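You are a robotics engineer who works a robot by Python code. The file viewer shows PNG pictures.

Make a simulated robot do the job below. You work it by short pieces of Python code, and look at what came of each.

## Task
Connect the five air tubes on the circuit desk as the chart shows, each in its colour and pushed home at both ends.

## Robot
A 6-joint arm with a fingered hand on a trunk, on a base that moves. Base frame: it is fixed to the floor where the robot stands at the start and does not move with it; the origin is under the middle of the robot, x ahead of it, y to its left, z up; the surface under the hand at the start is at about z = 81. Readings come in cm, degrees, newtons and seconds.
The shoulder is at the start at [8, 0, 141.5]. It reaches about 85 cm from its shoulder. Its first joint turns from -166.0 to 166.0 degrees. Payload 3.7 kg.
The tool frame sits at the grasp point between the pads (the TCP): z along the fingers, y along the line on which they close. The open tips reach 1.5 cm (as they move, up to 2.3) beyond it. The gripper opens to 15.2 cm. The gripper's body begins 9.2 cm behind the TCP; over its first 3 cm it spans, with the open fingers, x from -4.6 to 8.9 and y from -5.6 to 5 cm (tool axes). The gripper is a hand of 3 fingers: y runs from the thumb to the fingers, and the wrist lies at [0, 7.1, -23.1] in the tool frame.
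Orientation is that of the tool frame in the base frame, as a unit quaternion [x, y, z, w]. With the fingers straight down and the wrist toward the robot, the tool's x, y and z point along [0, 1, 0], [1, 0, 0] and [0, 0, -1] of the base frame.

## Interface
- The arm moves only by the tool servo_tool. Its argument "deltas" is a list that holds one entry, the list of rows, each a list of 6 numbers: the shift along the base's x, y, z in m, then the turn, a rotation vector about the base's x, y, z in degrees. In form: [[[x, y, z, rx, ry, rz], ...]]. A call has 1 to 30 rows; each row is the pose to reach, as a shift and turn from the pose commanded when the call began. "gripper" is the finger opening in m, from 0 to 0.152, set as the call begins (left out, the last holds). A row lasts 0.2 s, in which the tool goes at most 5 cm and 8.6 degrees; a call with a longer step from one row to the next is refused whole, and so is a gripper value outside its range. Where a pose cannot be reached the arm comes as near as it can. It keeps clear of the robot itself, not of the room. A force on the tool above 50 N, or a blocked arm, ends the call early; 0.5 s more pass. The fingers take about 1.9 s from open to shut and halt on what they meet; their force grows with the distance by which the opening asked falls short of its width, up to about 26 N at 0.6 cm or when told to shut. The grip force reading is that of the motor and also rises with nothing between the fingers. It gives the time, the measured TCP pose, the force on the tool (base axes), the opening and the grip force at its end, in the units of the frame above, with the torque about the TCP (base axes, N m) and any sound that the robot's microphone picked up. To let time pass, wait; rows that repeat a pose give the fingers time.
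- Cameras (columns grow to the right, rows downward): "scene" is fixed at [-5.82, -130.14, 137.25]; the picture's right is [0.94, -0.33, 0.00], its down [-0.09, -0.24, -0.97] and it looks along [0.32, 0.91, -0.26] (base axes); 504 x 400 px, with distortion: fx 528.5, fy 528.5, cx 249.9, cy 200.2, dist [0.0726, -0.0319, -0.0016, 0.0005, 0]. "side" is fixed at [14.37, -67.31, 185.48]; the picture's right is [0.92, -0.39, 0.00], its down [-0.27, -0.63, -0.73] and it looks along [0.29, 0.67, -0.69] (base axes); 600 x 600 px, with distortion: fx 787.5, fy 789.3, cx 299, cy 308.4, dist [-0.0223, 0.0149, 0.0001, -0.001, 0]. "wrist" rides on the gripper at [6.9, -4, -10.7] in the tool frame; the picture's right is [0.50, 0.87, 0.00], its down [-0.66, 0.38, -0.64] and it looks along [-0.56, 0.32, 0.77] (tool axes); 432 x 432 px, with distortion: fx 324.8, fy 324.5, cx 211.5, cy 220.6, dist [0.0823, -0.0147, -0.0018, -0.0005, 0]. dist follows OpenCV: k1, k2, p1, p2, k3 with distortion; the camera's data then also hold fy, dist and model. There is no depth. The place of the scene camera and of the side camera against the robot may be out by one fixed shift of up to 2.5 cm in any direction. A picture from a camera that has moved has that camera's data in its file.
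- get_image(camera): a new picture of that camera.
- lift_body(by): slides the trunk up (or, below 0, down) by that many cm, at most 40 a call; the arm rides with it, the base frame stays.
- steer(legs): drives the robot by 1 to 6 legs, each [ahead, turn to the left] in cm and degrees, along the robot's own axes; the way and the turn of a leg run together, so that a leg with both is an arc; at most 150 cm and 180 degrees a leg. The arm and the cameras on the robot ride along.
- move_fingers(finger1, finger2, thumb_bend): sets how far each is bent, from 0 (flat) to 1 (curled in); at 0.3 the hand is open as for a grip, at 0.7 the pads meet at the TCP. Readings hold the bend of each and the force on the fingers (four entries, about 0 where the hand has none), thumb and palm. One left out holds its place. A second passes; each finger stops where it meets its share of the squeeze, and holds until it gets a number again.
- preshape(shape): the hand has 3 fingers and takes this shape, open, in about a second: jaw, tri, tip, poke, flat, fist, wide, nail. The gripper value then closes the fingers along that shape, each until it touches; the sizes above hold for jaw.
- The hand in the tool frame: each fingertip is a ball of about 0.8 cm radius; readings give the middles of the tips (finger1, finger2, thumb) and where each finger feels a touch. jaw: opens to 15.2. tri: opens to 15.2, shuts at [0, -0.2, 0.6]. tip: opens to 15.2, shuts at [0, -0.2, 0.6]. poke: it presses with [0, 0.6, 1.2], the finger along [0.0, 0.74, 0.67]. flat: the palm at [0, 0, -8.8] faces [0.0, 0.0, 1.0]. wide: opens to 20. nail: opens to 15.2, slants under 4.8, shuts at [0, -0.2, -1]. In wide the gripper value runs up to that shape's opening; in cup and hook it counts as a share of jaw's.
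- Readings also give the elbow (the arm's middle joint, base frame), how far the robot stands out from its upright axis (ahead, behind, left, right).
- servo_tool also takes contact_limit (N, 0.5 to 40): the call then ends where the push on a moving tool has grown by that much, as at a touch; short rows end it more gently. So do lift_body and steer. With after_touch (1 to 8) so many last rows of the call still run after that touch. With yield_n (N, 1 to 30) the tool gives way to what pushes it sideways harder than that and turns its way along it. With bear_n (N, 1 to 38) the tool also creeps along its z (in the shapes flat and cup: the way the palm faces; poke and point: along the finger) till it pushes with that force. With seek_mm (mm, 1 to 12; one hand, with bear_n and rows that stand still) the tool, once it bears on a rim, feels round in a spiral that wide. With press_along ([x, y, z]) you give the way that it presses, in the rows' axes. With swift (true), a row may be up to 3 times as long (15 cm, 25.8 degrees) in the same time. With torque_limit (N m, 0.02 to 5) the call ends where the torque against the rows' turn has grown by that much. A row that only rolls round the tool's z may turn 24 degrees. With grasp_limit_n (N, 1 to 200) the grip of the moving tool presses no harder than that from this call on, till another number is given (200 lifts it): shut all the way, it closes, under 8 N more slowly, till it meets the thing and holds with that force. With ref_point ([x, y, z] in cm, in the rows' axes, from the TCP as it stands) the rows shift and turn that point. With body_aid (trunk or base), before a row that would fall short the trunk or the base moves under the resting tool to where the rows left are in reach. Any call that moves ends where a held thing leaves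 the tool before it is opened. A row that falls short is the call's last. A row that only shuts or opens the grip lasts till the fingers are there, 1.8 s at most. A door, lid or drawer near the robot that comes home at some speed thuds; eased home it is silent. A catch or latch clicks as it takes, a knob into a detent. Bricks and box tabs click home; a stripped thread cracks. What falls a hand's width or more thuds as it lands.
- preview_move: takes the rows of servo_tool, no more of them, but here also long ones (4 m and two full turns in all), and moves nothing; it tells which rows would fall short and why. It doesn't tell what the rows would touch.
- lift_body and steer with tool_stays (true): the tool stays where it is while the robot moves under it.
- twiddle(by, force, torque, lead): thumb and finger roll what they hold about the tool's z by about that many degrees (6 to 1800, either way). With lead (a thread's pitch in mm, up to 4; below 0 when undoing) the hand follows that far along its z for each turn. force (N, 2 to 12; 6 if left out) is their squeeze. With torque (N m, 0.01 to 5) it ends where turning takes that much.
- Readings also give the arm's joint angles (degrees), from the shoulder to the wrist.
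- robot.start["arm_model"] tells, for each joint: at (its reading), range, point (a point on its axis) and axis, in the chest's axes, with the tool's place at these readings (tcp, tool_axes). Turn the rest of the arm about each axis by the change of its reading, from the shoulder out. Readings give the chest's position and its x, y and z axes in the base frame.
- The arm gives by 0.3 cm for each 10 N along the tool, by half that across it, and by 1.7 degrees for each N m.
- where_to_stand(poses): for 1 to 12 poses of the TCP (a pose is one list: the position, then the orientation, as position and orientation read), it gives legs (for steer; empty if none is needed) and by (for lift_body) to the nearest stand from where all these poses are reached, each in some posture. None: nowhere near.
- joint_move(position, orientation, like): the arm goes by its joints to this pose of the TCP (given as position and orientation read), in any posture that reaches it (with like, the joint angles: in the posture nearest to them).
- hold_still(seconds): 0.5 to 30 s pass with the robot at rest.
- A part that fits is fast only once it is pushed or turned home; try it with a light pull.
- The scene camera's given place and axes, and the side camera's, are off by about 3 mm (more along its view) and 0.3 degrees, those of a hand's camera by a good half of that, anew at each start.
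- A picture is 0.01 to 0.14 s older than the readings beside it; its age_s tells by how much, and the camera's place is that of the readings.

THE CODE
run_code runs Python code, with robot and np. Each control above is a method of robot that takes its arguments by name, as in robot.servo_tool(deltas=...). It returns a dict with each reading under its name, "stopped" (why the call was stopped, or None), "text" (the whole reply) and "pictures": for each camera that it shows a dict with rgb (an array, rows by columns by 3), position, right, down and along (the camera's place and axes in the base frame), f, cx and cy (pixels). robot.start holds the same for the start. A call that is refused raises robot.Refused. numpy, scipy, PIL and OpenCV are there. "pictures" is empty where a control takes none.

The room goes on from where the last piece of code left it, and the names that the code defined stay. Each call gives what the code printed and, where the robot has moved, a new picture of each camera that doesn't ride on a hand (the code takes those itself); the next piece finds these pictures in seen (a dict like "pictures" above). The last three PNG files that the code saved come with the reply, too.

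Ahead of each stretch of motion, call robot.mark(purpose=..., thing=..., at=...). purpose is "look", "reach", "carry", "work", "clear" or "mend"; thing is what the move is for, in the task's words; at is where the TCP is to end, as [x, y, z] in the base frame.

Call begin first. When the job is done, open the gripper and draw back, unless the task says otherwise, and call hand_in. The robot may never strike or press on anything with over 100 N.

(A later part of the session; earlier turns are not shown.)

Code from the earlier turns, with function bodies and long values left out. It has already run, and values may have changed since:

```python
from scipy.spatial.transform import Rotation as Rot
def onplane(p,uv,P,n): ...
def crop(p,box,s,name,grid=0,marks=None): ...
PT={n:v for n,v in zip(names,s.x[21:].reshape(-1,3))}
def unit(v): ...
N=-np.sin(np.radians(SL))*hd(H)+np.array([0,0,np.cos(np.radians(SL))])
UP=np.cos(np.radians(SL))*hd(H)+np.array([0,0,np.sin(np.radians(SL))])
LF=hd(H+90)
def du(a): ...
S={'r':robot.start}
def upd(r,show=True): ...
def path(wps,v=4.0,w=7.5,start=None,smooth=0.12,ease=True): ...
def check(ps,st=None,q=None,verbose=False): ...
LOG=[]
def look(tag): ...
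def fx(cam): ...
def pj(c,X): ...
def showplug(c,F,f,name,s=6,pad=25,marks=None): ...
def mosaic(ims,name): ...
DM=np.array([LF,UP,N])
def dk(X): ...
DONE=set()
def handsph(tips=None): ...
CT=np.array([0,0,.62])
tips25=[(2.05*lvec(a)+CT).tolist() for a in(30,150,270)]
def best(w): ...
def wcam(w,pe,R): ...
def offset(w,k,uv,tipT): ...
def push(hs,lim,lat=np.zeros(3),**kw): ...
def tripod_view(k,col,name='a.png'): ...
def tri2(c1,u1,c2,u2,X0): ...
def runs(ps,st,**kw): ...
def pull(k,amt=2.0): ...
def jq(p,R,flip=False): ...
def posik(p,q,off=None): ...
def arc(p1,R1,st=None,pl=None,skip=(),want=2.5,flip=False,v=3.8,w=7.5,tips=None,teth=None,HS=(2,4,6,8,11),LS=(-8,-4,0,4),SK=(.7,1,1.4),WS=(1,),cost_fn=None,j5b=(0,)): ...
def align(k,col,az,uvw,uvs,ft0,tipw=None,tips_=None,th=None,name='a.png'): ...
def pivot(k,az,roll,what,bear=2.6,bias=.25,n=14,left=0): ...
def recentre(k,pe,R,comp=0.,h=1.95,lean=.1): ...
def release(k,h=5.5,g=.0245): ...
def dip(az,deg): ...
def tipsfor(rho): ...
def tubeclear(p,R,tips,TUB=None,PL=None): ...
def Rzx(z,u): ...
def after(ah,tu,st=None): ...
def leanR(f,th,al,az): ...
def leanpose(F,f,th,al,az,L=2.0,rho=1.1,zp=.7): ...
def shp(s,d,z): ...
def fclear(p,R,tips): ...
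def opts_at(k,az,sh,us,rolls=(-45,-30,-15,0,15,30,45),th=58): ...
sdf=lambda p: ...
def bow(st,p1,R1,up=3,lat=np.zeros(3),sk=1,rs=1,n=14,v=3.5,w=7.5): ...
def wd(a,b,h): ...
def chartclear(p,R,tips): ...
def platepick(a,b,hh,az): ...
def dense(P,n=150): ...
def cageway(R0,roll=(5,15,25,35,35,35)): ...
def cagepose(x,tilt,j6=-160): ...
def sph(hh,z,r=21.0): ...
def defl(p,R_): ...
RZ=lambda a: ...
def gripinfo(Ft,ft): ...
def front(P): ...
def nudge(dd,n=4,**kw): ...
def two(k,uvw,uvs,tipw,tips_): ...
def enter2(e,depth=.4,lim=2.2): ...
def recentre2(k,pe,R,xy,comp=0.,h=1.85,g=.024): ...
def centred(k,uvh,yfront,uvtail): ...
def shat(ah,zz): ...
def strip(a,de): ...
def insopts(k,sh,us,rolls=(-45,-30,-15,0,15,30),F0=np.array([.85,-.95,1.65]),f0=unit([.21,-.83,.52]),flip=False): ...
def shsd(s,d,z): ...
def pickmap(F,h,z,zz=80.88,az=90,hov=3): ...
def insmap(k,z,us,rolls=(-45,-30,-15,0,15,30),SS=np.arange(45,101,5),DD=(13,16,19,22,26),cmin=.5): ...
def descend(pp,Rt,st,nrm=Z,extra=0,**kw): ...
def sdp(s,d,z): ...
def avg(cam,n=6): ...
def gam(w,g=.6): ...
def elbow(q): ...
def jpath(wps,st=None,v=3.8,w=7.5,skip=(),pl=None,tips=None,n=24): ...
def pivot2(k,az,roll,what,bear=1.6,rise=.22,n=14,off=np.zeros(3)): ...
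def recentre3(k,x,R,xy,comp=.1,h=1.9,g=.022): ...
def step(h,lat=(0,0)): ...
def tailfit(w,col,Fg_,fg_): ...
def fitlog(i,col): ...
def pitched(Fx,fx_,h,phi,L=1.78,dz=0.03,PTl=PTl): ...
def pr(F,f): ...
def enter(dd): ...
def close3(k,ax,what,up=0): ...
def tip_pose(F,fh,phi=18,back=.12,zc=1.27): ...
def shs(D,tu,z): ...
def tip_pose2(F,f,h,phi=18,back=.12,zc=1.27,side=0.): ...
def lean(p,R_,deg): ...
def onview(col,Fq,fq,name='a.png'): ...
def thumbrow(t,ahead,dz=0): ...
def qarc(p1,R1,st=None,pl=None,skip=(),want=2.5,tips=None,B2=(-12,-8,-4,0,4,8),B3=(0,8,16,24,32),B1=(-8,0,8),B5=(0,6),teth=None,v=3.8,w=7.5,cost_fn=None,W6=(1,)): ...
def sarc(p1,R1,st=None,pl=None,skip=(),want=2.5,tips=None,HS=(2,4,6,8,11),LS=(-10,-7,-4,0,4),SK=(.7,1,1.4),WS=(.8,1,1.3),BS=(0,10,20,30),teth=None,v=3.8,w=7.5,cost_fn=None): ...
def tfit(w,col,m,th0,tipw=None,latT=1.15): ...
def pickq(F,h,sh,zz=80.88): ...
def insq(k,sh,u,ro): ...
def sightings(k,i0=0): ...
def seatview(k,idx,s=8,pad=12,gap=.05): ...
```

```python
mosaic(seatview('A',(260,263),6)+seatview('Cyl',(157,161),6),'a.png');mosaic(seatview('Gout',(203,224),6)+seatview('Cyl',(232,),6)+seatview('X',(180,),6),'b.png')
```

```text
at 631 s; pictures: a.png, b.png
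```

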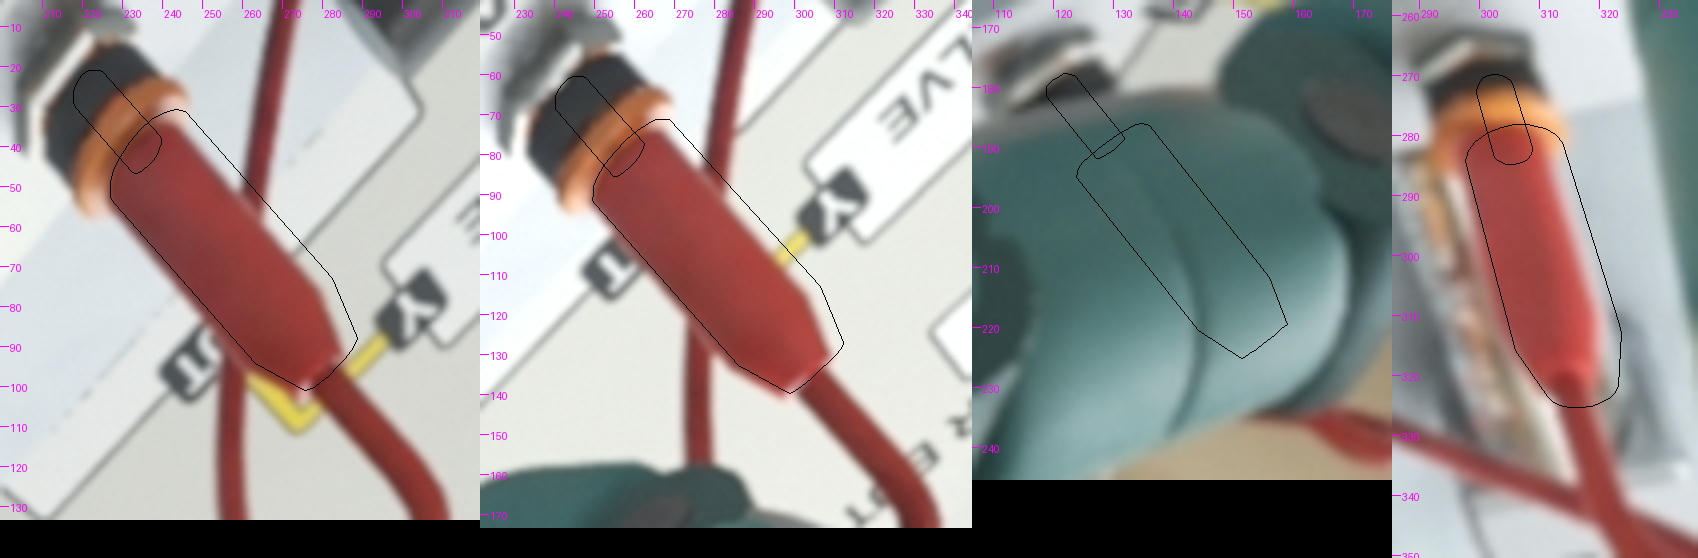

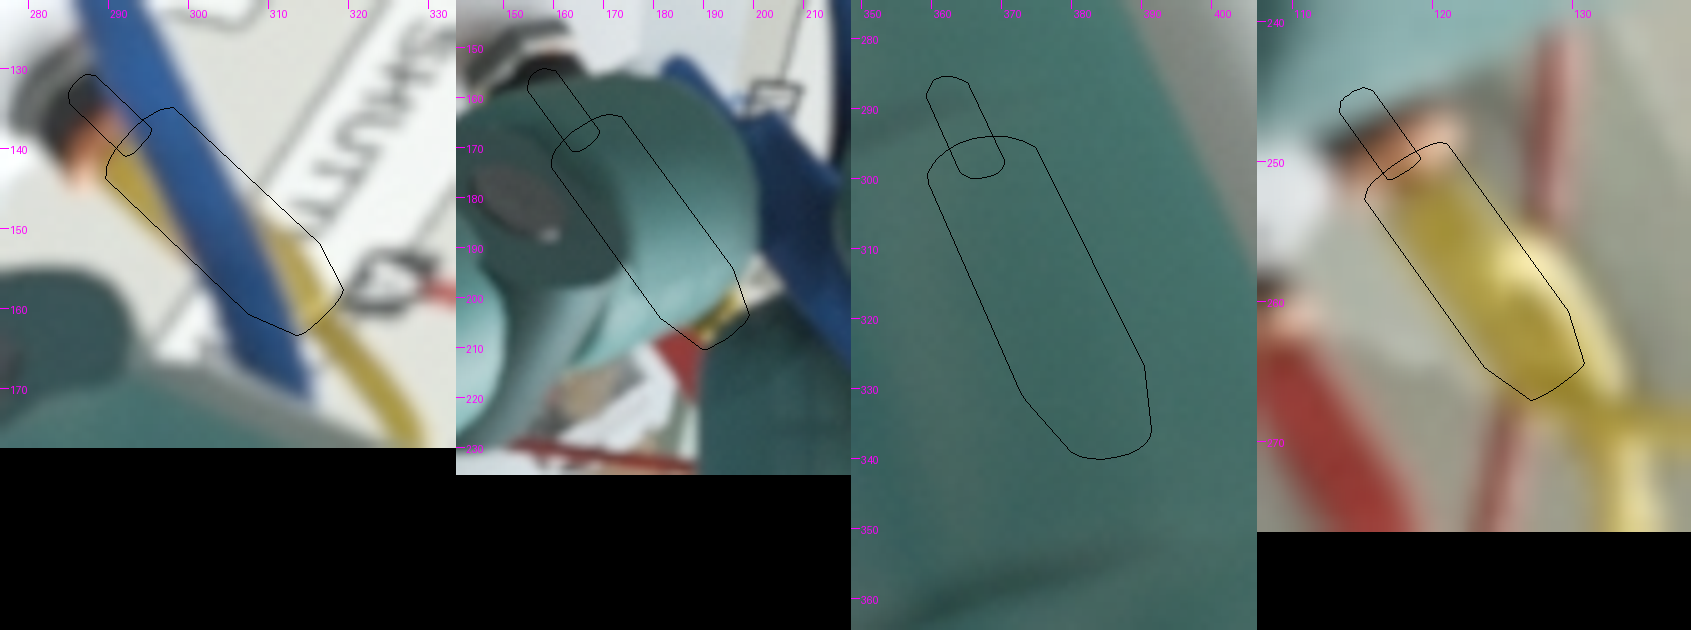

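```python
DONE.discard('X')
def thumbdir(R): 
    v=-R[:,1];return np.degrees(np.arctan2(v@LF,v@UP))
print('orig X thumb dir',thumbdir(best(LOG[100])[1]),'now',thumbdir(best(LOG[-1])[1]),dk(PT['X']),dk(PT['A']))
sd_=avg('side',16);sc_=avg('scene',24);w=LOG[-1];pe,R=best(w);cw=wcam(w,pe,R);l2=LOG[294];c2=wcam(l2,*best(l2))
mosaic([crop(sd_,(155,205,245,295),10,None,10),crop(cw,(260,0,432,210),4,None,10)],'a.png');mosaic([crop(c2,(240,0,432,200),4,None,10),crop(sc_,(180,165,240,220),14,None,5)],'b.png')
```

```text
orig X thumb dir 104.90110311141035 now 115.20561640667415 [[ 8.96  0.04 -0.14]] [[ 4.47  0.03 -0.05]]
at 631 s; pictures: a.png, b.png
```

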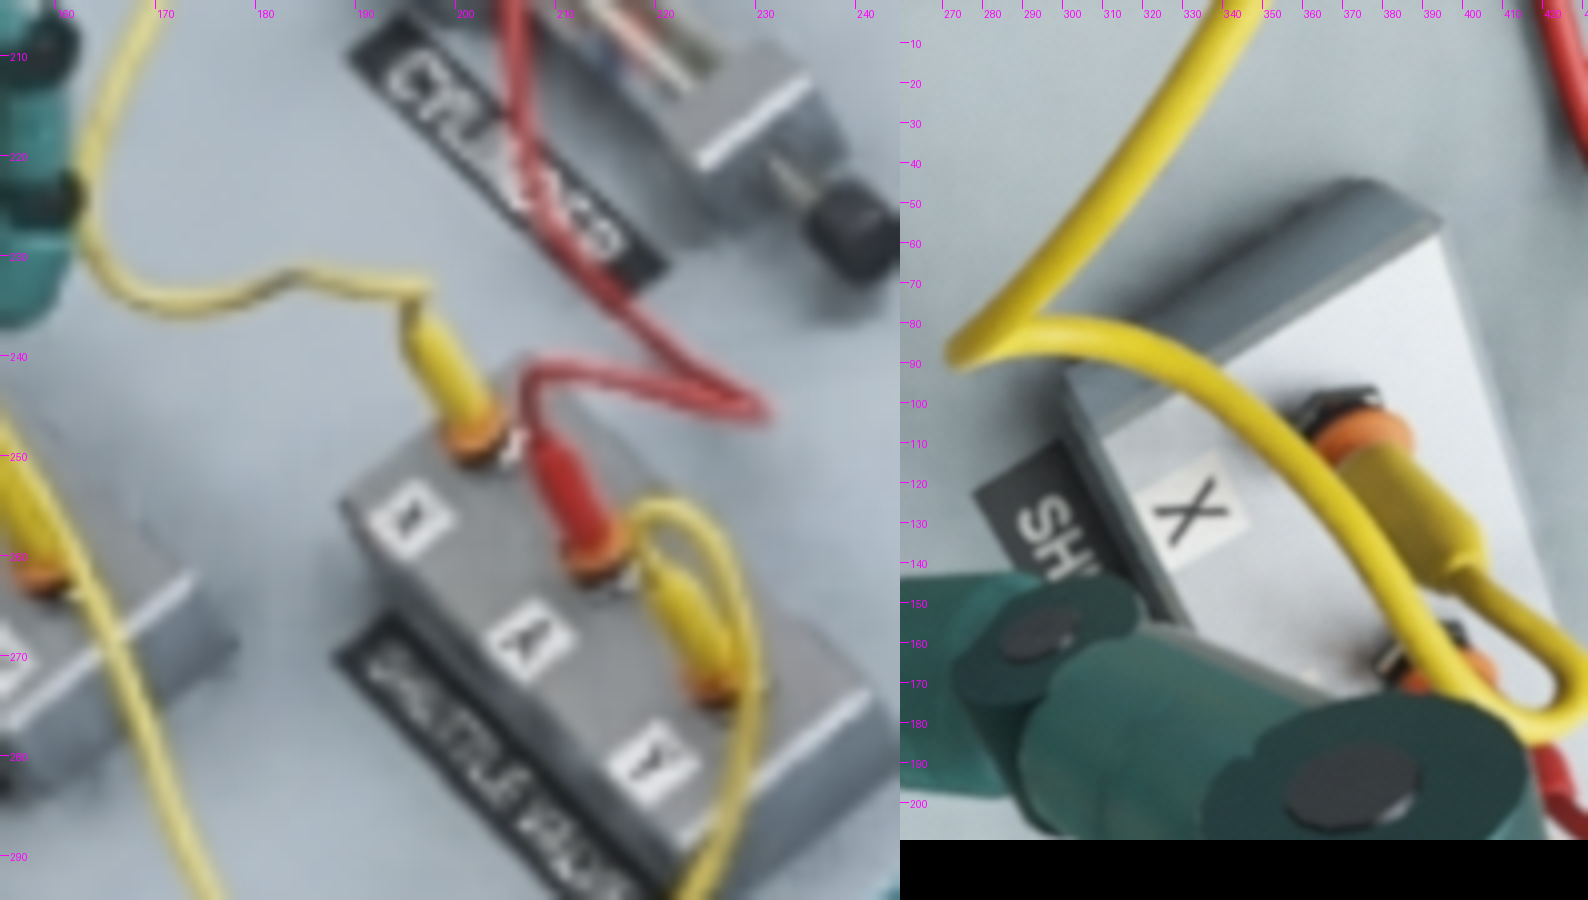

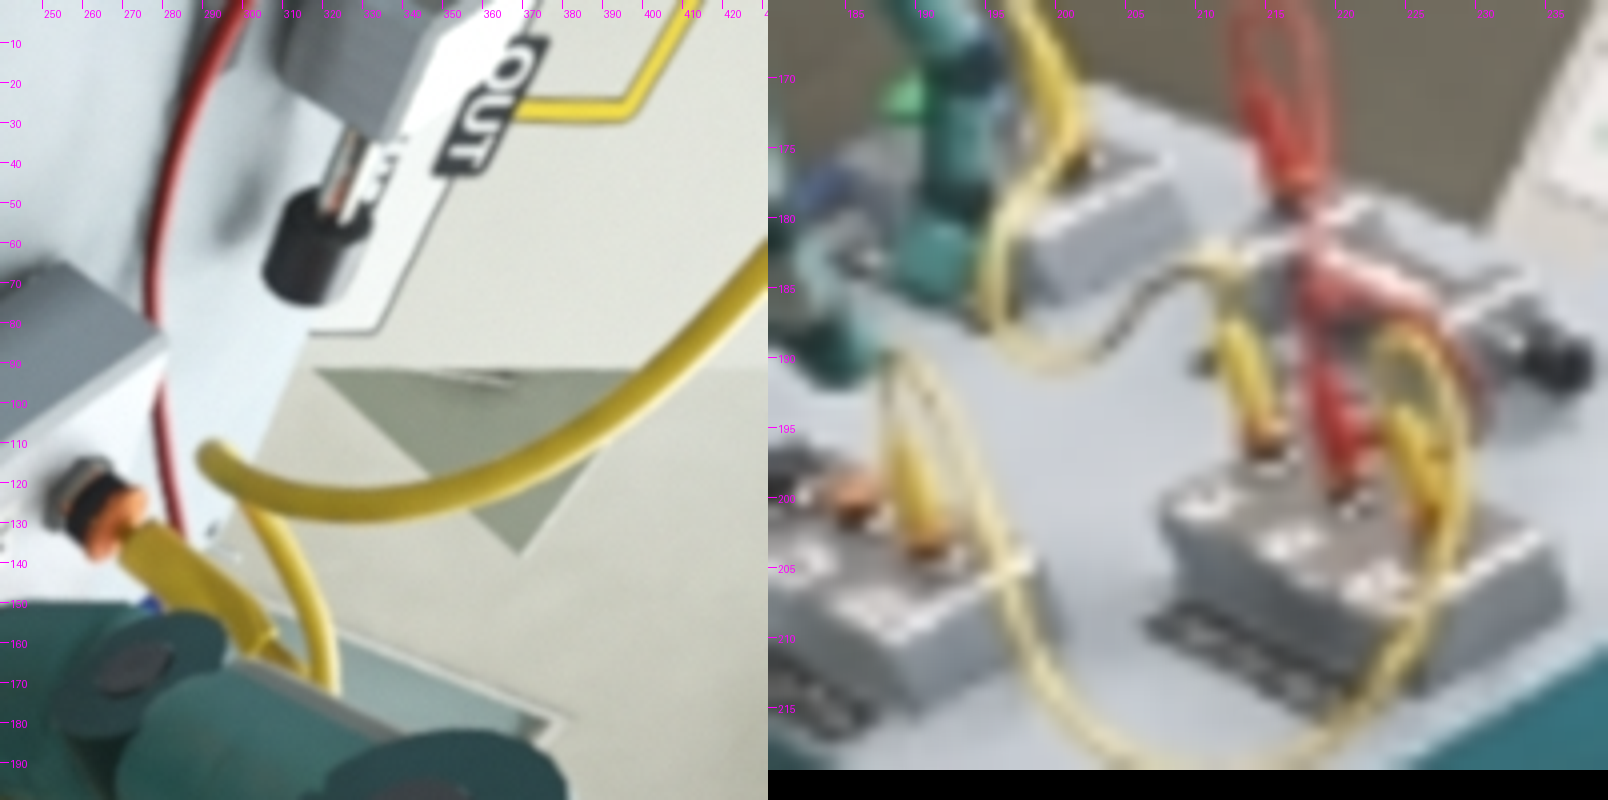

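```python
def dens(P,n=20):
    P=np.array(P,float);return np.vstack([P[i]+(P[i+1]-P[i])*t for i in range(len(P)-1) for t in np.linspace(0,1,n,endpoint=False)])
SP=dens([(195.5,237),(195.3,234.5),(196.5,233.2),(190,232.6),(184,232),(178,234),(171,234.8),(166,232.5),(163,227),(163,221),(166,212),(169,205),(170,198)])
WP=[(400,143),(418,157),(428,168),(425,178),(415,181),(400,174),(385,152),(365,122),(345,101),(320,86),(298,81),(283,84),(273,88),(285,78),(310,50),(340,5)]
TY=[]
for u_ in WP:
    X1=onplane(cw,np.array(u_,float),PT['X'],N);d=unit(X1-cw['position']);L=np.arange(8,30,.05);Xs=cw['position']+np.outer(L,d);uv=pj(sd_,Xs)
    dd=np.linalg.norm(uv[:,None]-SP[None],axis=2).min(1);loc=[i for i in range(1,len(L)-1) if dd[i]<=dd[i-1] and dd[i]<=dd[i+1] and dd[i]<1.2]
    print(u_,[(((Xs[i]-PT['X'])@DM.T).round(1).tolist(),round(dd[i],1),pj(sc_,Xs[i])[0].round().tolist()) for i in loc])
```

```text
(400, 143) [([4.4, -1.3, 9.1], np.float64(0.1), [198.0, 173.0]), ([0.7, -0.3, 4.2], np.float64(0.1), [210.0, 185.0]), ([-0.1, -0.1, 3.2], np.float64(0.1), [212.0, 188.0])]
(418, 157) [([4.0, -1.1, 9.6], np.float64(0.0), [199.0, 172.0]), ([-0.3, 0.1, 4.5], np.float64(0.1), [212.0, 185.0]), ([-0.5, 0.2, 4.2], np.float64(0.1), [212.0, 185.0])]
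(428, 168) [([3.8, -1.0, 9.9], np.float64(0.1), [199.0, 171.0]), ([-0.9, 0.3, 4.7], np.float64(0.1), [213.0, 184.0])]
(425, 178) [([3.6, -1.2, 10.0], np.float64(0.2), [199.0, 171.0]), ([-0.9, -0.1, 5.2], np.float64(0.1), [211.0, 183.0]), ([-1.2, 0.0, 5.0], np.float64(0.1), [212.0, 184.0])]
(415, 181) [([3.5, -1.4, 9.9], np.float64(0.1), [198.0, 172.0]), ([-0.6, -0.5, 5.5], np.float64(0.1), [210.0, 183.0]), ([-1.4, -0.3, 4.6], np.float64(0.1), [212.0, 186.0])]
(400, 174) [([3.7, -1.6, 9.5], np.float64(0.1), [198.0, 173.0]), ([0.1, -0.9, 5.4], np.float64(0.1), [208.0, 183.0])]
(385, 152) [([4.2, -1.7, 8.9], np.float64(0.0), [198.0, 174.0]), ([1.1, -1.0, 4.8], np.float64(0.0), [207.0, 185.0])]
(365, 122) [([5.0, -1.7, 8.1], np.float64(0.2), [197.0, 175.0]), ([2.3, -1.1, 3.9], np.float64(0.1), [206.0, 186.0])]
(345, 101) [([5.6, -1.9, 7.3], np.float64(0.1), [197.0, 177.0]), ([3.4, -1.4, 3.2], np.float64(0.1), [204.0, 188.0])]
(320, 86) [([6.1, -2.3, 6.4], np.float64(0.1), [196.0, 180.0]), ([4.4, -2.1, 2.6], np.float64(0.1), [202.0, 189.0])]
(298, 81) [([6.3, -2.8, 5.6], np.float64(0.1), [195.0, 182.0]), ([5.1, -2.8, 2.5], np.float64(0.1), [200.0, 190.0])]
(283, 84) [([6.2, -3.3, 4.7], np.float64(0.1), [195.0, 185.0]), ([5.6, -3.4, 3.1], np.float64(0.1), [197.0, 189.0])]
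(273, 88) []
(285, 78) [([6.4, -3.2, 4.8], np.float64(0.1), [195.0, 184.0]), ([5.6, -3.2, 2.7], np.float64(0.1), [198.0, 190.0])]
(310, 50) [([7.0, -2.1, 5.7], np.float64(0.1), [196.0, 181.0]), ([5.6, -1.7, 1.4], np.float64(0.1), [203.0, 191.0])]
(340, 5) [([7.7, -0.9, 6.0], np.float64(0.1), [198.0, 178.0]), ([5.9, 0.2, -0.4], np.float64(0.1), [208.0, 193.0])]
at 631 s; pictures: none, as the robot has not moved
```

```python
TX=dens([(-.4,.1,4.4),(-.9,0,5.1),(-.6,-.5,5.5),(.1,-.9,5.4),(1.1,-1,4.8),(2.3,-1.1,3.9),(3.4,-1.4,3.2),(4.4,-2.1,2.6),(5.1,-2.8,2.5),(5.6,-3.4,3.1),(6.2,-3.3,4.7),(7,-2.1,5.7),(7.7,-.9,6),(10,1,6)],4)@DM+PT['X']
# red tube at A from side + scene
RS=[(207.5,246),(207,243),(210,241.5),(220,243),(231,245.7)];RC=[(218,190),(217.5,186),(219,184.5),(225,187),(229,193)]
TA=[PT['A']+h*N for h in(0,1,2,2.8)]
for a_,b_ in zip(RS,RC):
    X_,res=tri2(sd_,np.array(a_,float),sc_,np.array(b_,float),PT['A']+3*N);TA.append(X_);print(((X_-PT['A'])@DM.T).round(1),res.round(1))
TA=dens(TA,4);TAr=np.where((TA-PT['A'])@N<2.9,.5,.22)
def tripR(td):
    y=-du(td);return np.array([np.cross(y,-N),y,-N]).T
TC=[[.92,.45,.65],[-.9,.5,.56],[0,-.9,.6]]
for td in (45,55,65,75,85,150,160,170,180,190,200):
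    R_=tripR(td);o=[]
    for tips,hs in ((tips25,(7,5,3.5,1.8)),(TC,(1.8,1.3))):
        Cn,Rr=handsph(tips);c1=c2_=9
        for h in hs:
            X_=PT['X']+h*N-R_@CT+Cn@R_.T
            c1=min(c1,(np.linalg.norm(X_[:,None]-TX[None],axis=2)-Rr[:,None]-.22).min());c2_=min(c2_,(np.linalg.norm(X_[:,None]-TA[None],axis=2)-Rr[:,None]-TAr[None]).min())
        o+=[round(c1,1),round(c2_,1)]
    print(td,o,jq(PT['X']+1.*N-R_@CT,R_).round(),jq(PT['X']+7.5*N-R_@CT,R_).round())
```

```text
[0.8 0.4 2.9] [ 0.1 -0.  -0.1 -0. ]
[-0.3  0.3  4.8] [-0.3  0.   0.3  0. ]
[-1.   0.8  5.3] [-0.5  0.   0.5  0. ]
[-1.3  2.4  3.6] [ 0.3 -0.  -0.3 -0. ]
[ 0.   4.  -0.1] [-1.3  0.1  1.3  0. ]
45 [np.float64(-0.1), np.float64(-0.5), np.float64(0.3), np.float64(-0.3)] [ 49.  17.  91.   1. -53. 162.] [ 47.  17. 105.  -1. -67. 164.]
55 [np.float64(-0.0), np.float64(-0.2), np.float64(0.5), np.float64(-0.1)] [ 50.  18.  91.  10. -56. 148.] [ 49.  18. 105.   7. -70. 152.]
65 [np.float64(0.1), np.float64(0.3), np.float64(0.6), np.float64(0.3)] [ 52.  19.  90.  17. -61. 136.] [ 50.  19. 104.  14. -74. 142.]
75 [np.float64(0.1), np.float64(0.8), np.float64(0.3), np.float64(0.7)] [ 53.  20.  89.  22. -66. 125.] [ 52.  21. 103.  20. -78. 132.]
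85 [np.float64(0.2), np.float64(1.3), np.float64(-0.1), np.float64(1.2)] [ 54.  22.  87.  27. -72. 115.] [ 53.  22. 101.  24. -84. 122.]
150 [np.float64(-0.4), np.float64(-0.7), np.float64(-0.2), np.float64(-0.3)] [  54.   36.   68.   25. -107.   61.] [  53.   35.   83.   28. -120.   69.]
160 [np.float64(-0.2), np.float64(-0.7), np.float64(0.1), np.float64(-0.4)] [  53.   38.   64.   21. -111.   52.] [  52.   37.   80.   24. -124.   60.]
170 [np.float64(-0.1), np.float64(-0.4), np.float64(0.3), np.float64(-0.2)] [  52.   40.   61.   17. -114.   43.] [  51.   38.   77.   20. -128.   50.]
180 [np.float64(0.0), np.float64(0.1), np.float64(0.5), np.float64(0.1)] [  51.   42.   58.   11. -116.   34.] [  50.   40.   75.   14. -131.   39.]
190 [np.float64(0.1), np.float64(0.6), np.float64(0.6), np.float64(0.5)] [  50.   43.   55.    5. -118.   25.] [  48.   41.   73.    7. -133.   28.]
200 [np.float64(0.2), np.float64(1.1), np.float64(0.2), np.float64(1.0)] [  48.   44.   53.   -1. -119.   15.] [  47.   41.   71.   -1. -135.   16.]
at 631 s; pictures: none, as the robot has not moved
```

```python
k='X';Rx=tripR(72);st=best(LOG[-1]);p1=PT[k]+7.2*N-Rx@CT
mid=((st[0]+p1)/2+1.3*N,Rot.from_matrix([st[1],Rx]).mean().as_matrix())
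ps=path([mid,(p1,Rx)],start=st,v=3,w=7.5);wv,Q=check(ps)
Cn,Rr=handsph(tips25);print([round(min((np.linalg.norm((p+Cn@R_.T)[:,None]-T_[None],axis=2)-Rr[:,None]-.22).min() for T_ in(TX,TA)),1) for p,R_ in ps])
robot.mark(purpose='mend',thing='yellow plug in SHUTTLE X, come partly out',at=(PT[k]+2.4*N).tolist())
r=runs(ps,st)
w=look('over X');pe,R=best(w);c=wcam(w,pe,R);print((pe+R@CT-PT[k])@DM.T)
mosaic([crop(c,(130,70,300,260),5,None,10,marks=pj(c,PT[k]+np.outer([0,.45,3.25],N))),crop(fx('side'),(165,190,240,280),10,None,10)],'a.png')
```

```text
rows 8 worst 0.0 maxstep 5.0 min [ 44.  20.  98.  18. -95. 104.] max [ 51.  21. 104.  28. -76. 134.] end [ 51.  20. 102.  18. -76. 134.]
[np.float64(2.4), np.float64(2.8), np.float64(2.7), np.float64(2.1), np.float64(1.3), np.float64(1.0), np.float64(1.2), np.float64(1.0)]
{'stopped': None, 'time': 632.8, 'position': [41.58, 49.38, 96.75], 'wrist_force': [0.3, -0.2, -0.3], 'moment': [-0.01, -0.01, -0.02], 'finger_gap': 2.46, 'grasp_force': 0.0, 'bend': [0.63, 0.63, 0.63], 'finger forces': [0.0, 0.0, 0.0, 0.0, 0.0, 0.0], 'fingertips': [[1.86, 1.02, 0.56], [-1.76, 0.98, 0.7], [0.01, -1.97, 0.6]], 'joint angles': [51.2, 19.9, 0.0, 102.6, 18.1, -76.6, 134.1]}
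  > joints allow a turn about the tool's z of: [30.0, -70.0]
[ 0.03 -0.37  7.26]
at 633 s; pictures: scene, side, a.png
```

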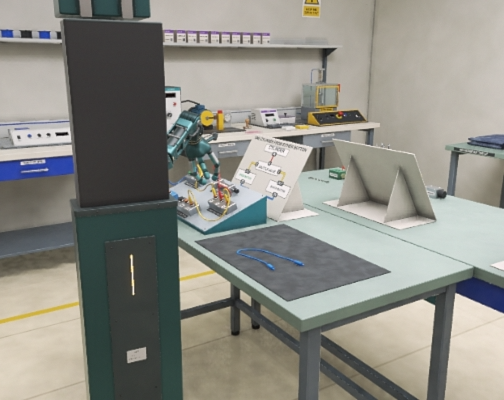

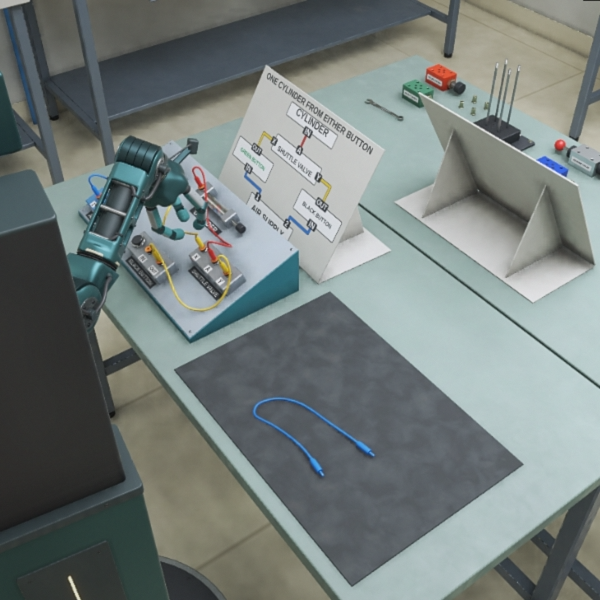

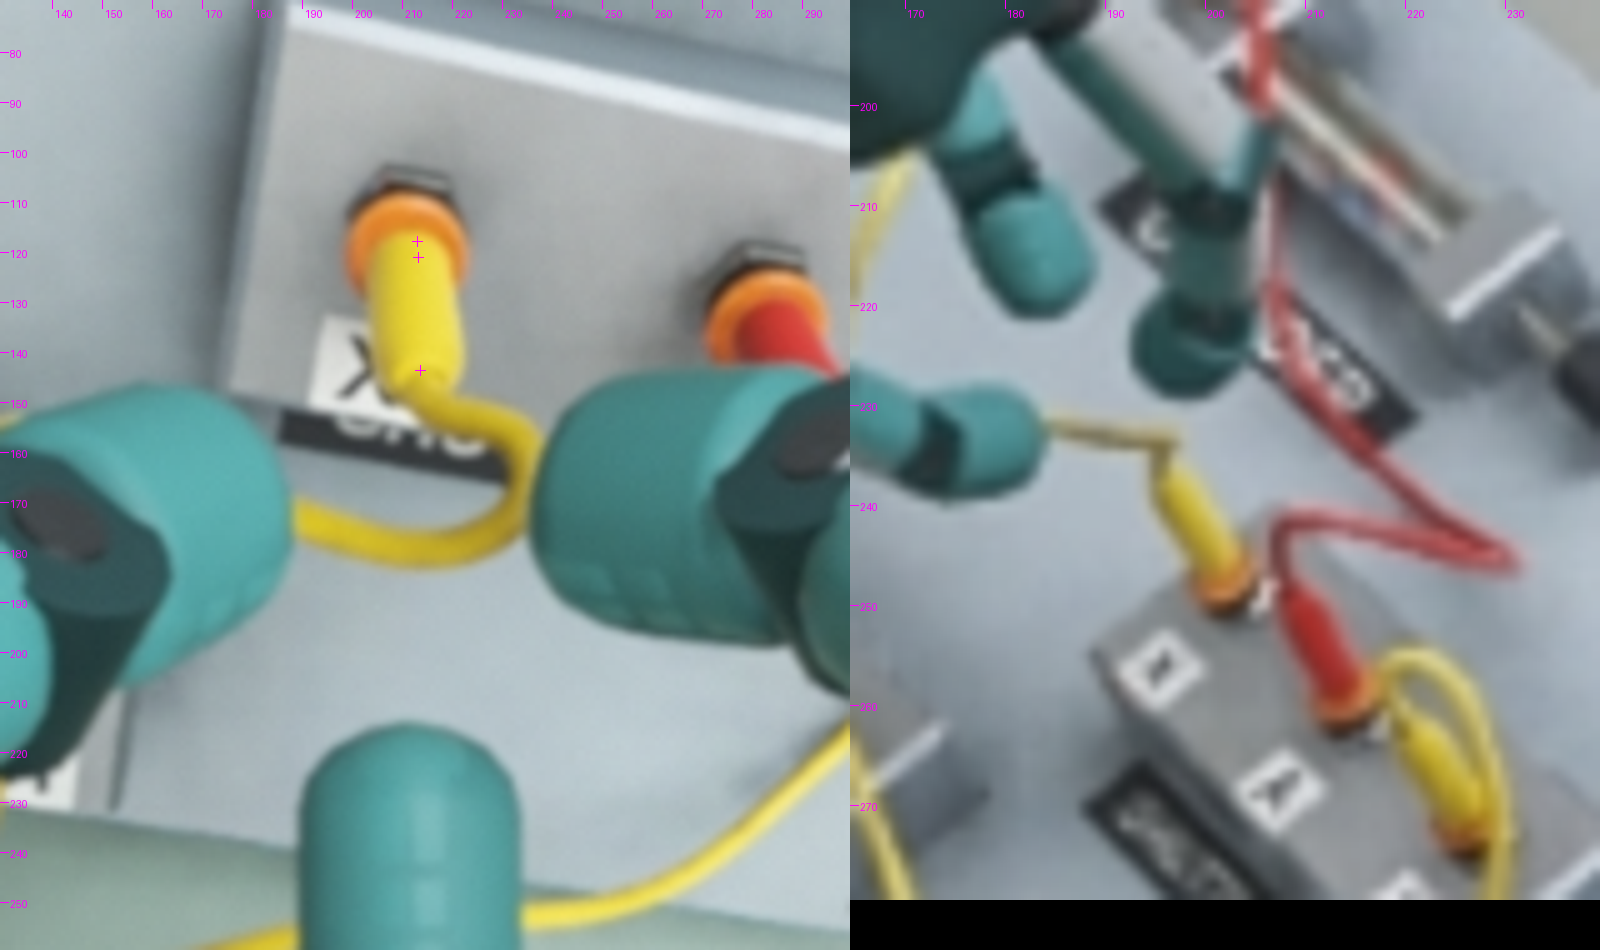

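```python
e_,x,R=offset(w,k,np.array([210.9,120.2]),CT)
d=np.array([-e_[0],-e_[1],0])*.9;print(d)
hs=1.9-e_[2]
L=[(.6,.06),(1,.22),(1,.45),(1,.68),(1,.88),(1,1),(1,1)]
r=upd(robot.servo_tool(deltas=[[[*((np.array([d[0]*a,d[1]*a,hs*b])@DM)/100).tolist(),0,0,0] for a,b in L]],contact_limit=4))
w,c,pe,R=tripod_view(k,None);crop(gam(w,.7),(175,145,255,245),8,'b.png',5)
```

```text
tip-port [-0.06 -0.23  7.21] (readings only [ 0.03 -0.37  7.26] )
[0.06 0.21 0.  ]
{'stopped': None, 'time': 635.4, 'position': [43.72, 49.88, 91.89], 'wrist_force': [0.7, -1.4, 0.8], 'moment': [0.02, 0.01, 0.0], 'finger_gap': 2.46, 'grasp_force': 0.1, 'bend': [0.63, 0.63, 0.63], 'finger forces': [0.0, 0.0, 0.1, 0.1, 0.0, 0.0], 'fingertips': [[1.86, 1.02, 0.56], [-1.76, 0.98, 0.7], [0.01, -1.97, 0.6]], 'joint angles': [52.8, 20.2, 0.0, 91.1, 20.6, -66.4, 128.8]}
  > joints allow a turn about the tool's z of: [30.0, -90.0]
centre-port [0.04 0.12 1.93] z [-0. -0. -1.]
at 635 s; pictures: scene, side, a.png, b.png
```

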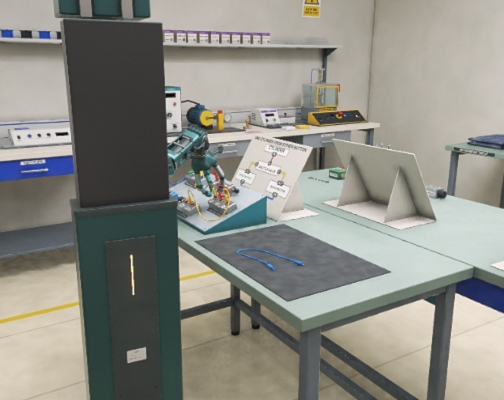

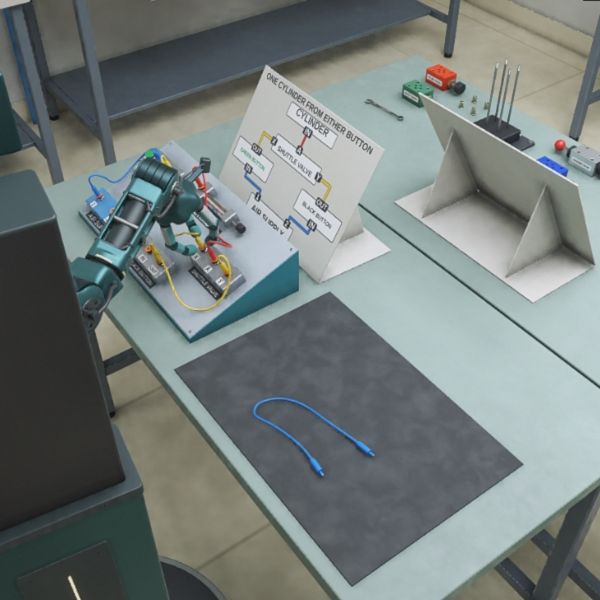

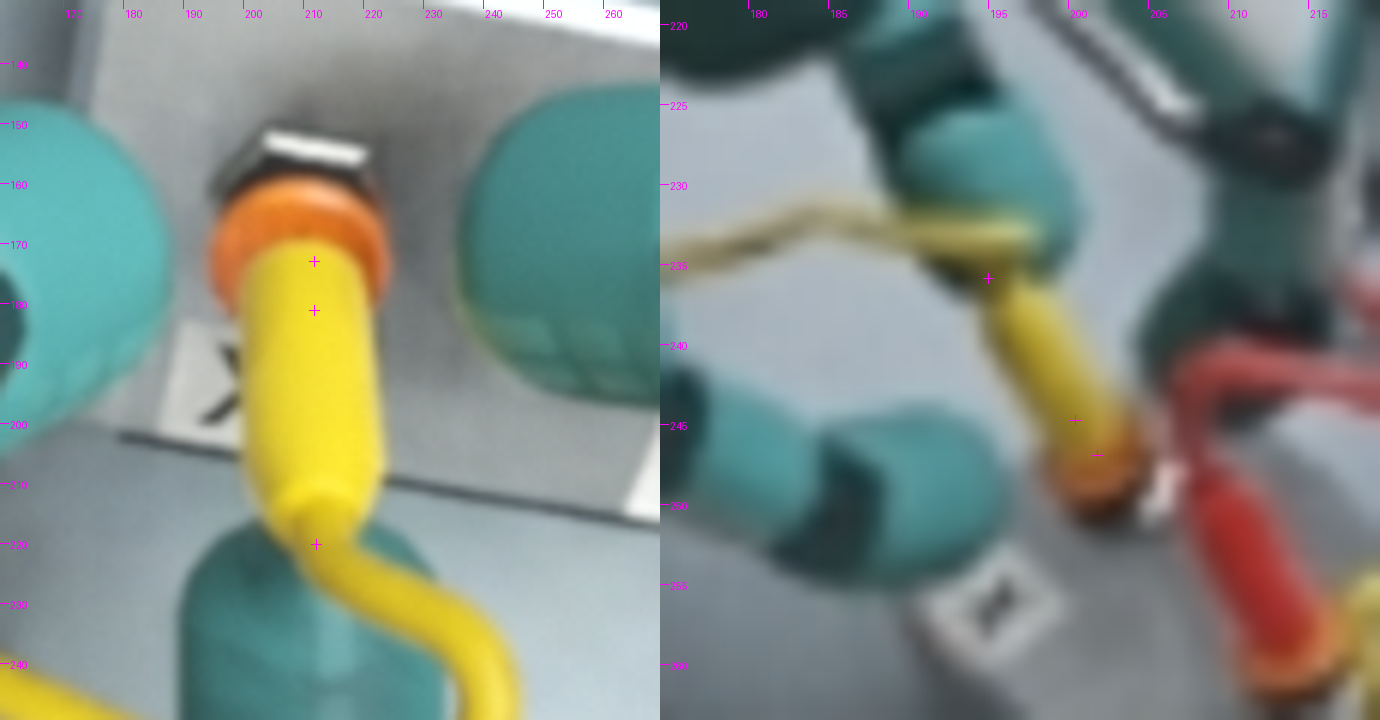

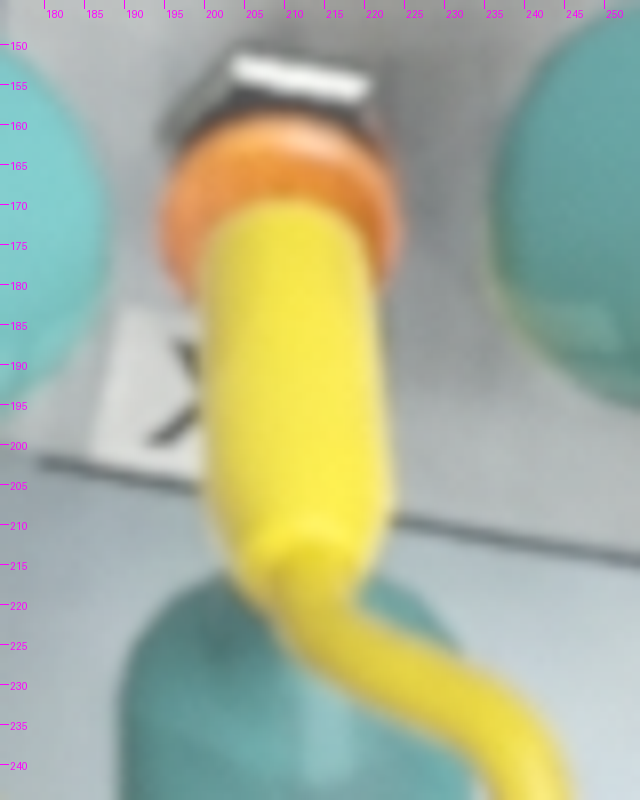

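```python
what='yellow plug into SHUTTLE X again'
ax=centred(k,np.array([209.3,173.6]),169.2,np.array([212.2,216.3]))
r=close3(k,ax,what,up=-.05)
w,c,pe,R=tripod_view(k,None)
```

```text
gap 0.42 tilt 2.2 axis at tips [-0.14  0.04  0.62] port [-0.18 -0.03  2.55] [ 0.37  0.   -0.09 -0.86]
{'stopped': None, 'time': 637.2, 'position': [43.72, 49.89, 91.87], 'wrist_force': [1.9, 1.3, 0.3], 'moment': [-0.02, -0.03, 0.0], 'finger_gap': 0.32, 'grasp_force': 26.3, 'bend': [0.69, 0.69, 0.69], 'finger forces': [25.0, 23.9, 0.0, 0.0, 23.5, 0.0], 'fingertips': [[0.91, 0.45, 0.64], [-0.83, 0.58, 0.61], [0.0, -0.82, 0.41]], 'joint angles': [52.5, 20.0, 0.0, 91.0, 20.4, -66.0, 128.9]}
  > mean force: [1.49, 0.98, -0.15]
  > touch: [[0.55, 0.45, 0.61], [-0.4, 0.39, 0.65], [0.0, -0.31, 0.6]]
  > joints allow a turn about the tool's z of: [30.0, -90.0]
[ 0.84  2.12 -0.45]
centre-port [ 0.06 -0.03  1.88] z [-0.  0. -1.]
at 637 s; pictures: scene, side, a.png
```

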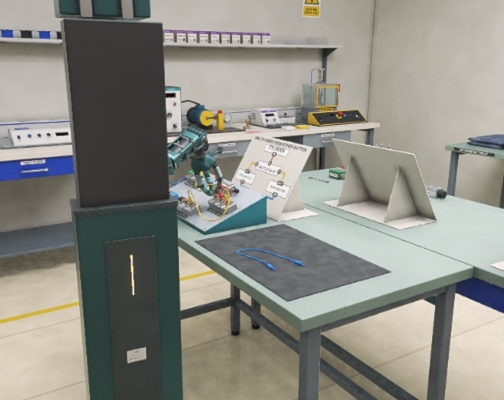

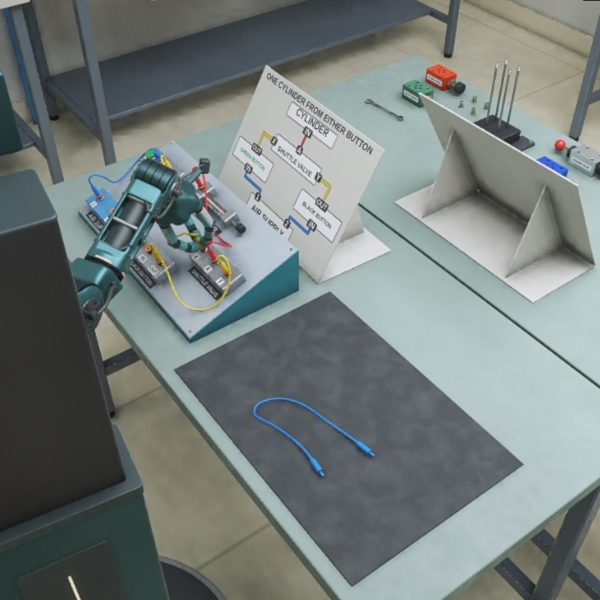

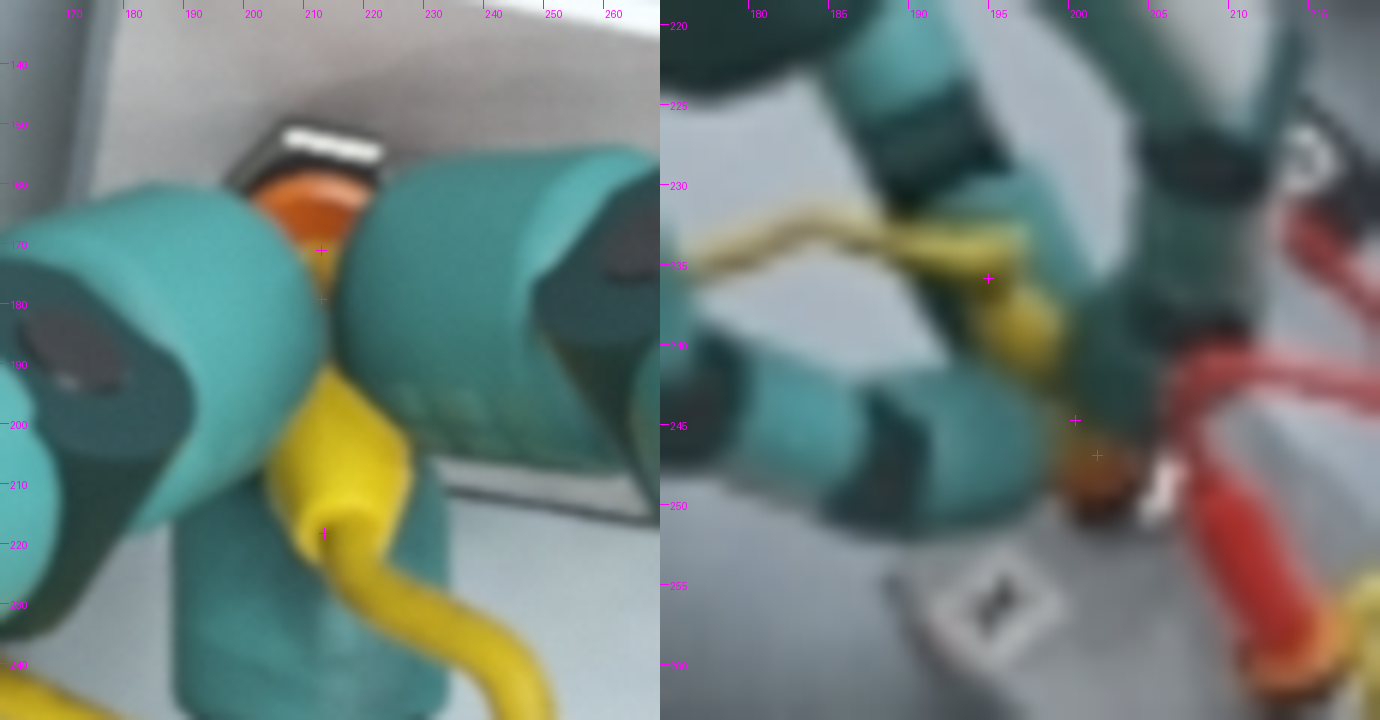

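```python
r=push([-.05,-.3,-.7,-1.1,-1.5,-1.75,-1.9,-1.9],26,.05*UP)
print(np.array(r['wrist_force'])@DM.T)
w,c,pe,R=tripod_view(k,None)
```

```text
{'stopped': None, 'time': 639.0, 'position': [43.75, 50.01, 91.32], 'wrist_force': [-8.9, -1.7, 21.9], 'moment': [-0.11, 0.01, -0.03], 'finger_gap': 0.55, 'grasp_force': 26.3, 'bend': [0.69, 0.69, 0.69], 'finger forces': [30.1, 30.6, 0.0, 0.0, 27.3, 0.0], 'fingertips': [[0.91, 0.45, 0.64], [-0.83, 0.58, 0.61], [0.0, -0.82, 0.41]], 'joint angles': [52.8, 20.5, 0.0, 88.4, 21.2, -63.8, 127.7]}
  > touch: [[0.51, 0.31, 0.62], [-0.45, 0.45, 0.59], [0.05, -0.41, 0.49]]
  > joints allow a turn about the tool's z of: [30.0, -310.0]
[ 0.35 -1.02 23.68]
centre-port [0.14 0.03 1.28] z [ 0.    0.01 -1.  ]
at 639 s; pictures: scene, side, a.png
```

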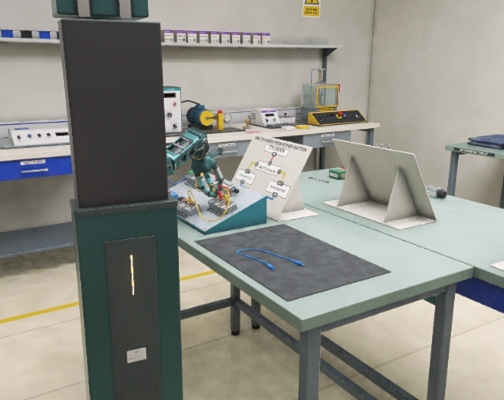

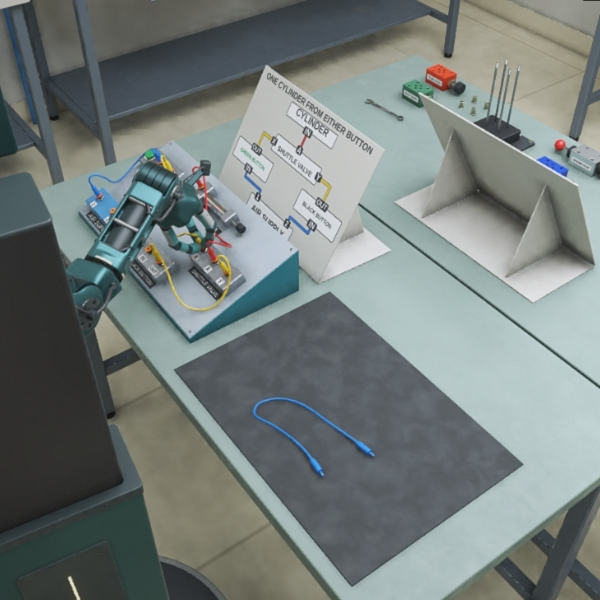

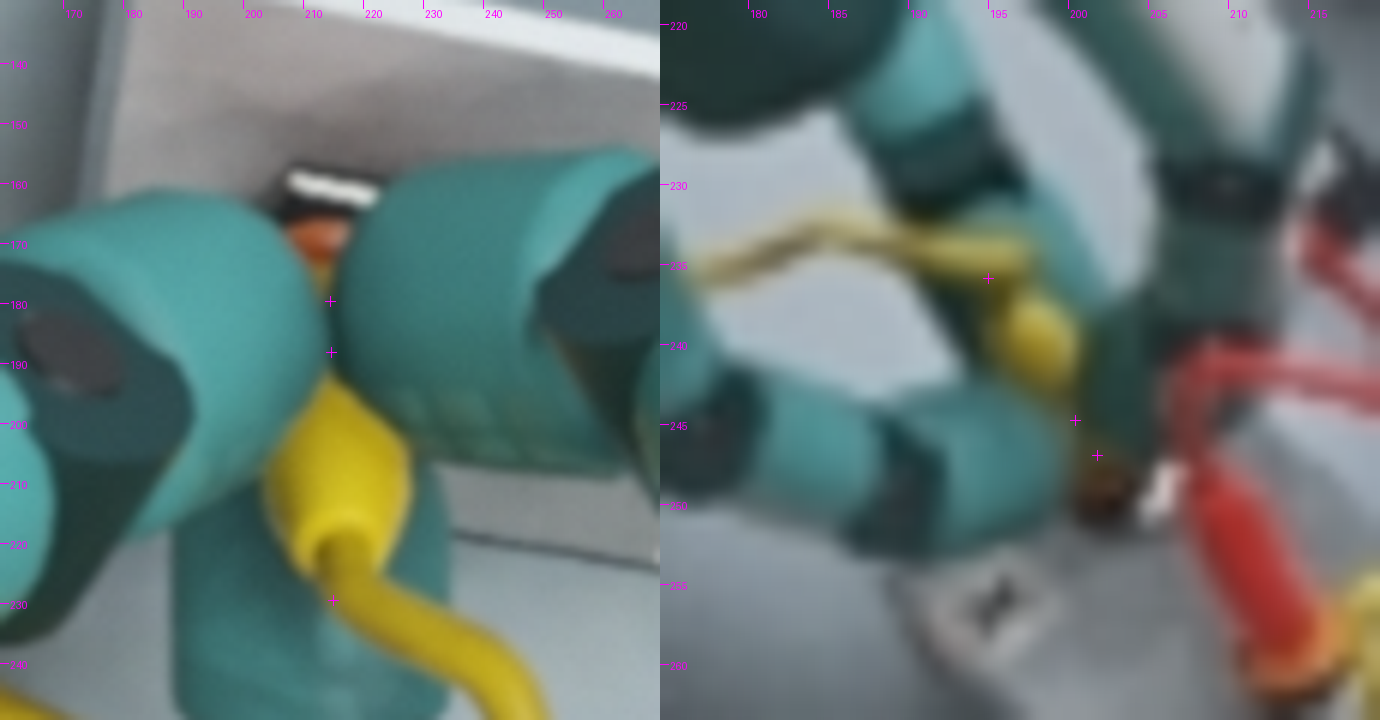

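```python
print(S['r']['text'][-300:])
r=pull(k,(23.68+6.5)/14.8)
w,c,pe,R=tripod_view(k,None)
mosaic([crop(gam(l,.7),(195,145,235,230),9,None,5) for l in LOG[-3:]],'b.png')
```

```text
llow a turn about the tool's z of: [30.0, -310.0]
trunk travel left (down, up): [-73.5, 10.5]
robot x, y, heading: [6.14, 5.91, 94.3]
stands out: [46.5, 26.8, 30.4, 46.7]
chest position: [5.31, 5.75, 137.41]
chest axes: [[-0.0767, 0.9971, 0.0021], [-0.997, -0.0767, -0.0035], [-0.0033, -0.0024, 1.0]]
{'stopped': None, 'time': 640.3, 'position': [43.92, 49.8, 91.39], 'wrist_force': [3.8, 1.9, -5.6], 'moment': [0.01, -0.01, 0.0], 'finger_gap': 0.52, 'grasp_force': 26.6, 'bend': [0.69, 0.69, 0.69], 'finger forces': [26.2, 25.2, 0.0, 0.1, 23.1, 0.1], 'fingertips': [[0.91, 0.45, 0.64], [-0.83, 0.58, 0.61], [0.0, -0.82, 0.41]], 'joint angles': [52.6, 20.2, 0.0, 90.5, 20.4, -66.0, 128.8]}
  > mean force: [3.83, 2.13, -5.02]
  > touch: [[0.49, 0.4, 0.59], [-0.34, 0.44, 0.66], [0.06, -0.33, 0.5]]
  > joints allow a turn about the tool's z of: [30.0, -90.0]
[ 1.    1.97 -6.67] travel 0.02528220757737465
centre-port [-0.05  0.02  1.43] z [-0.01 -0.01 -1.  ]
at 640 s; pictures: scene, side, a.png, b.png
```

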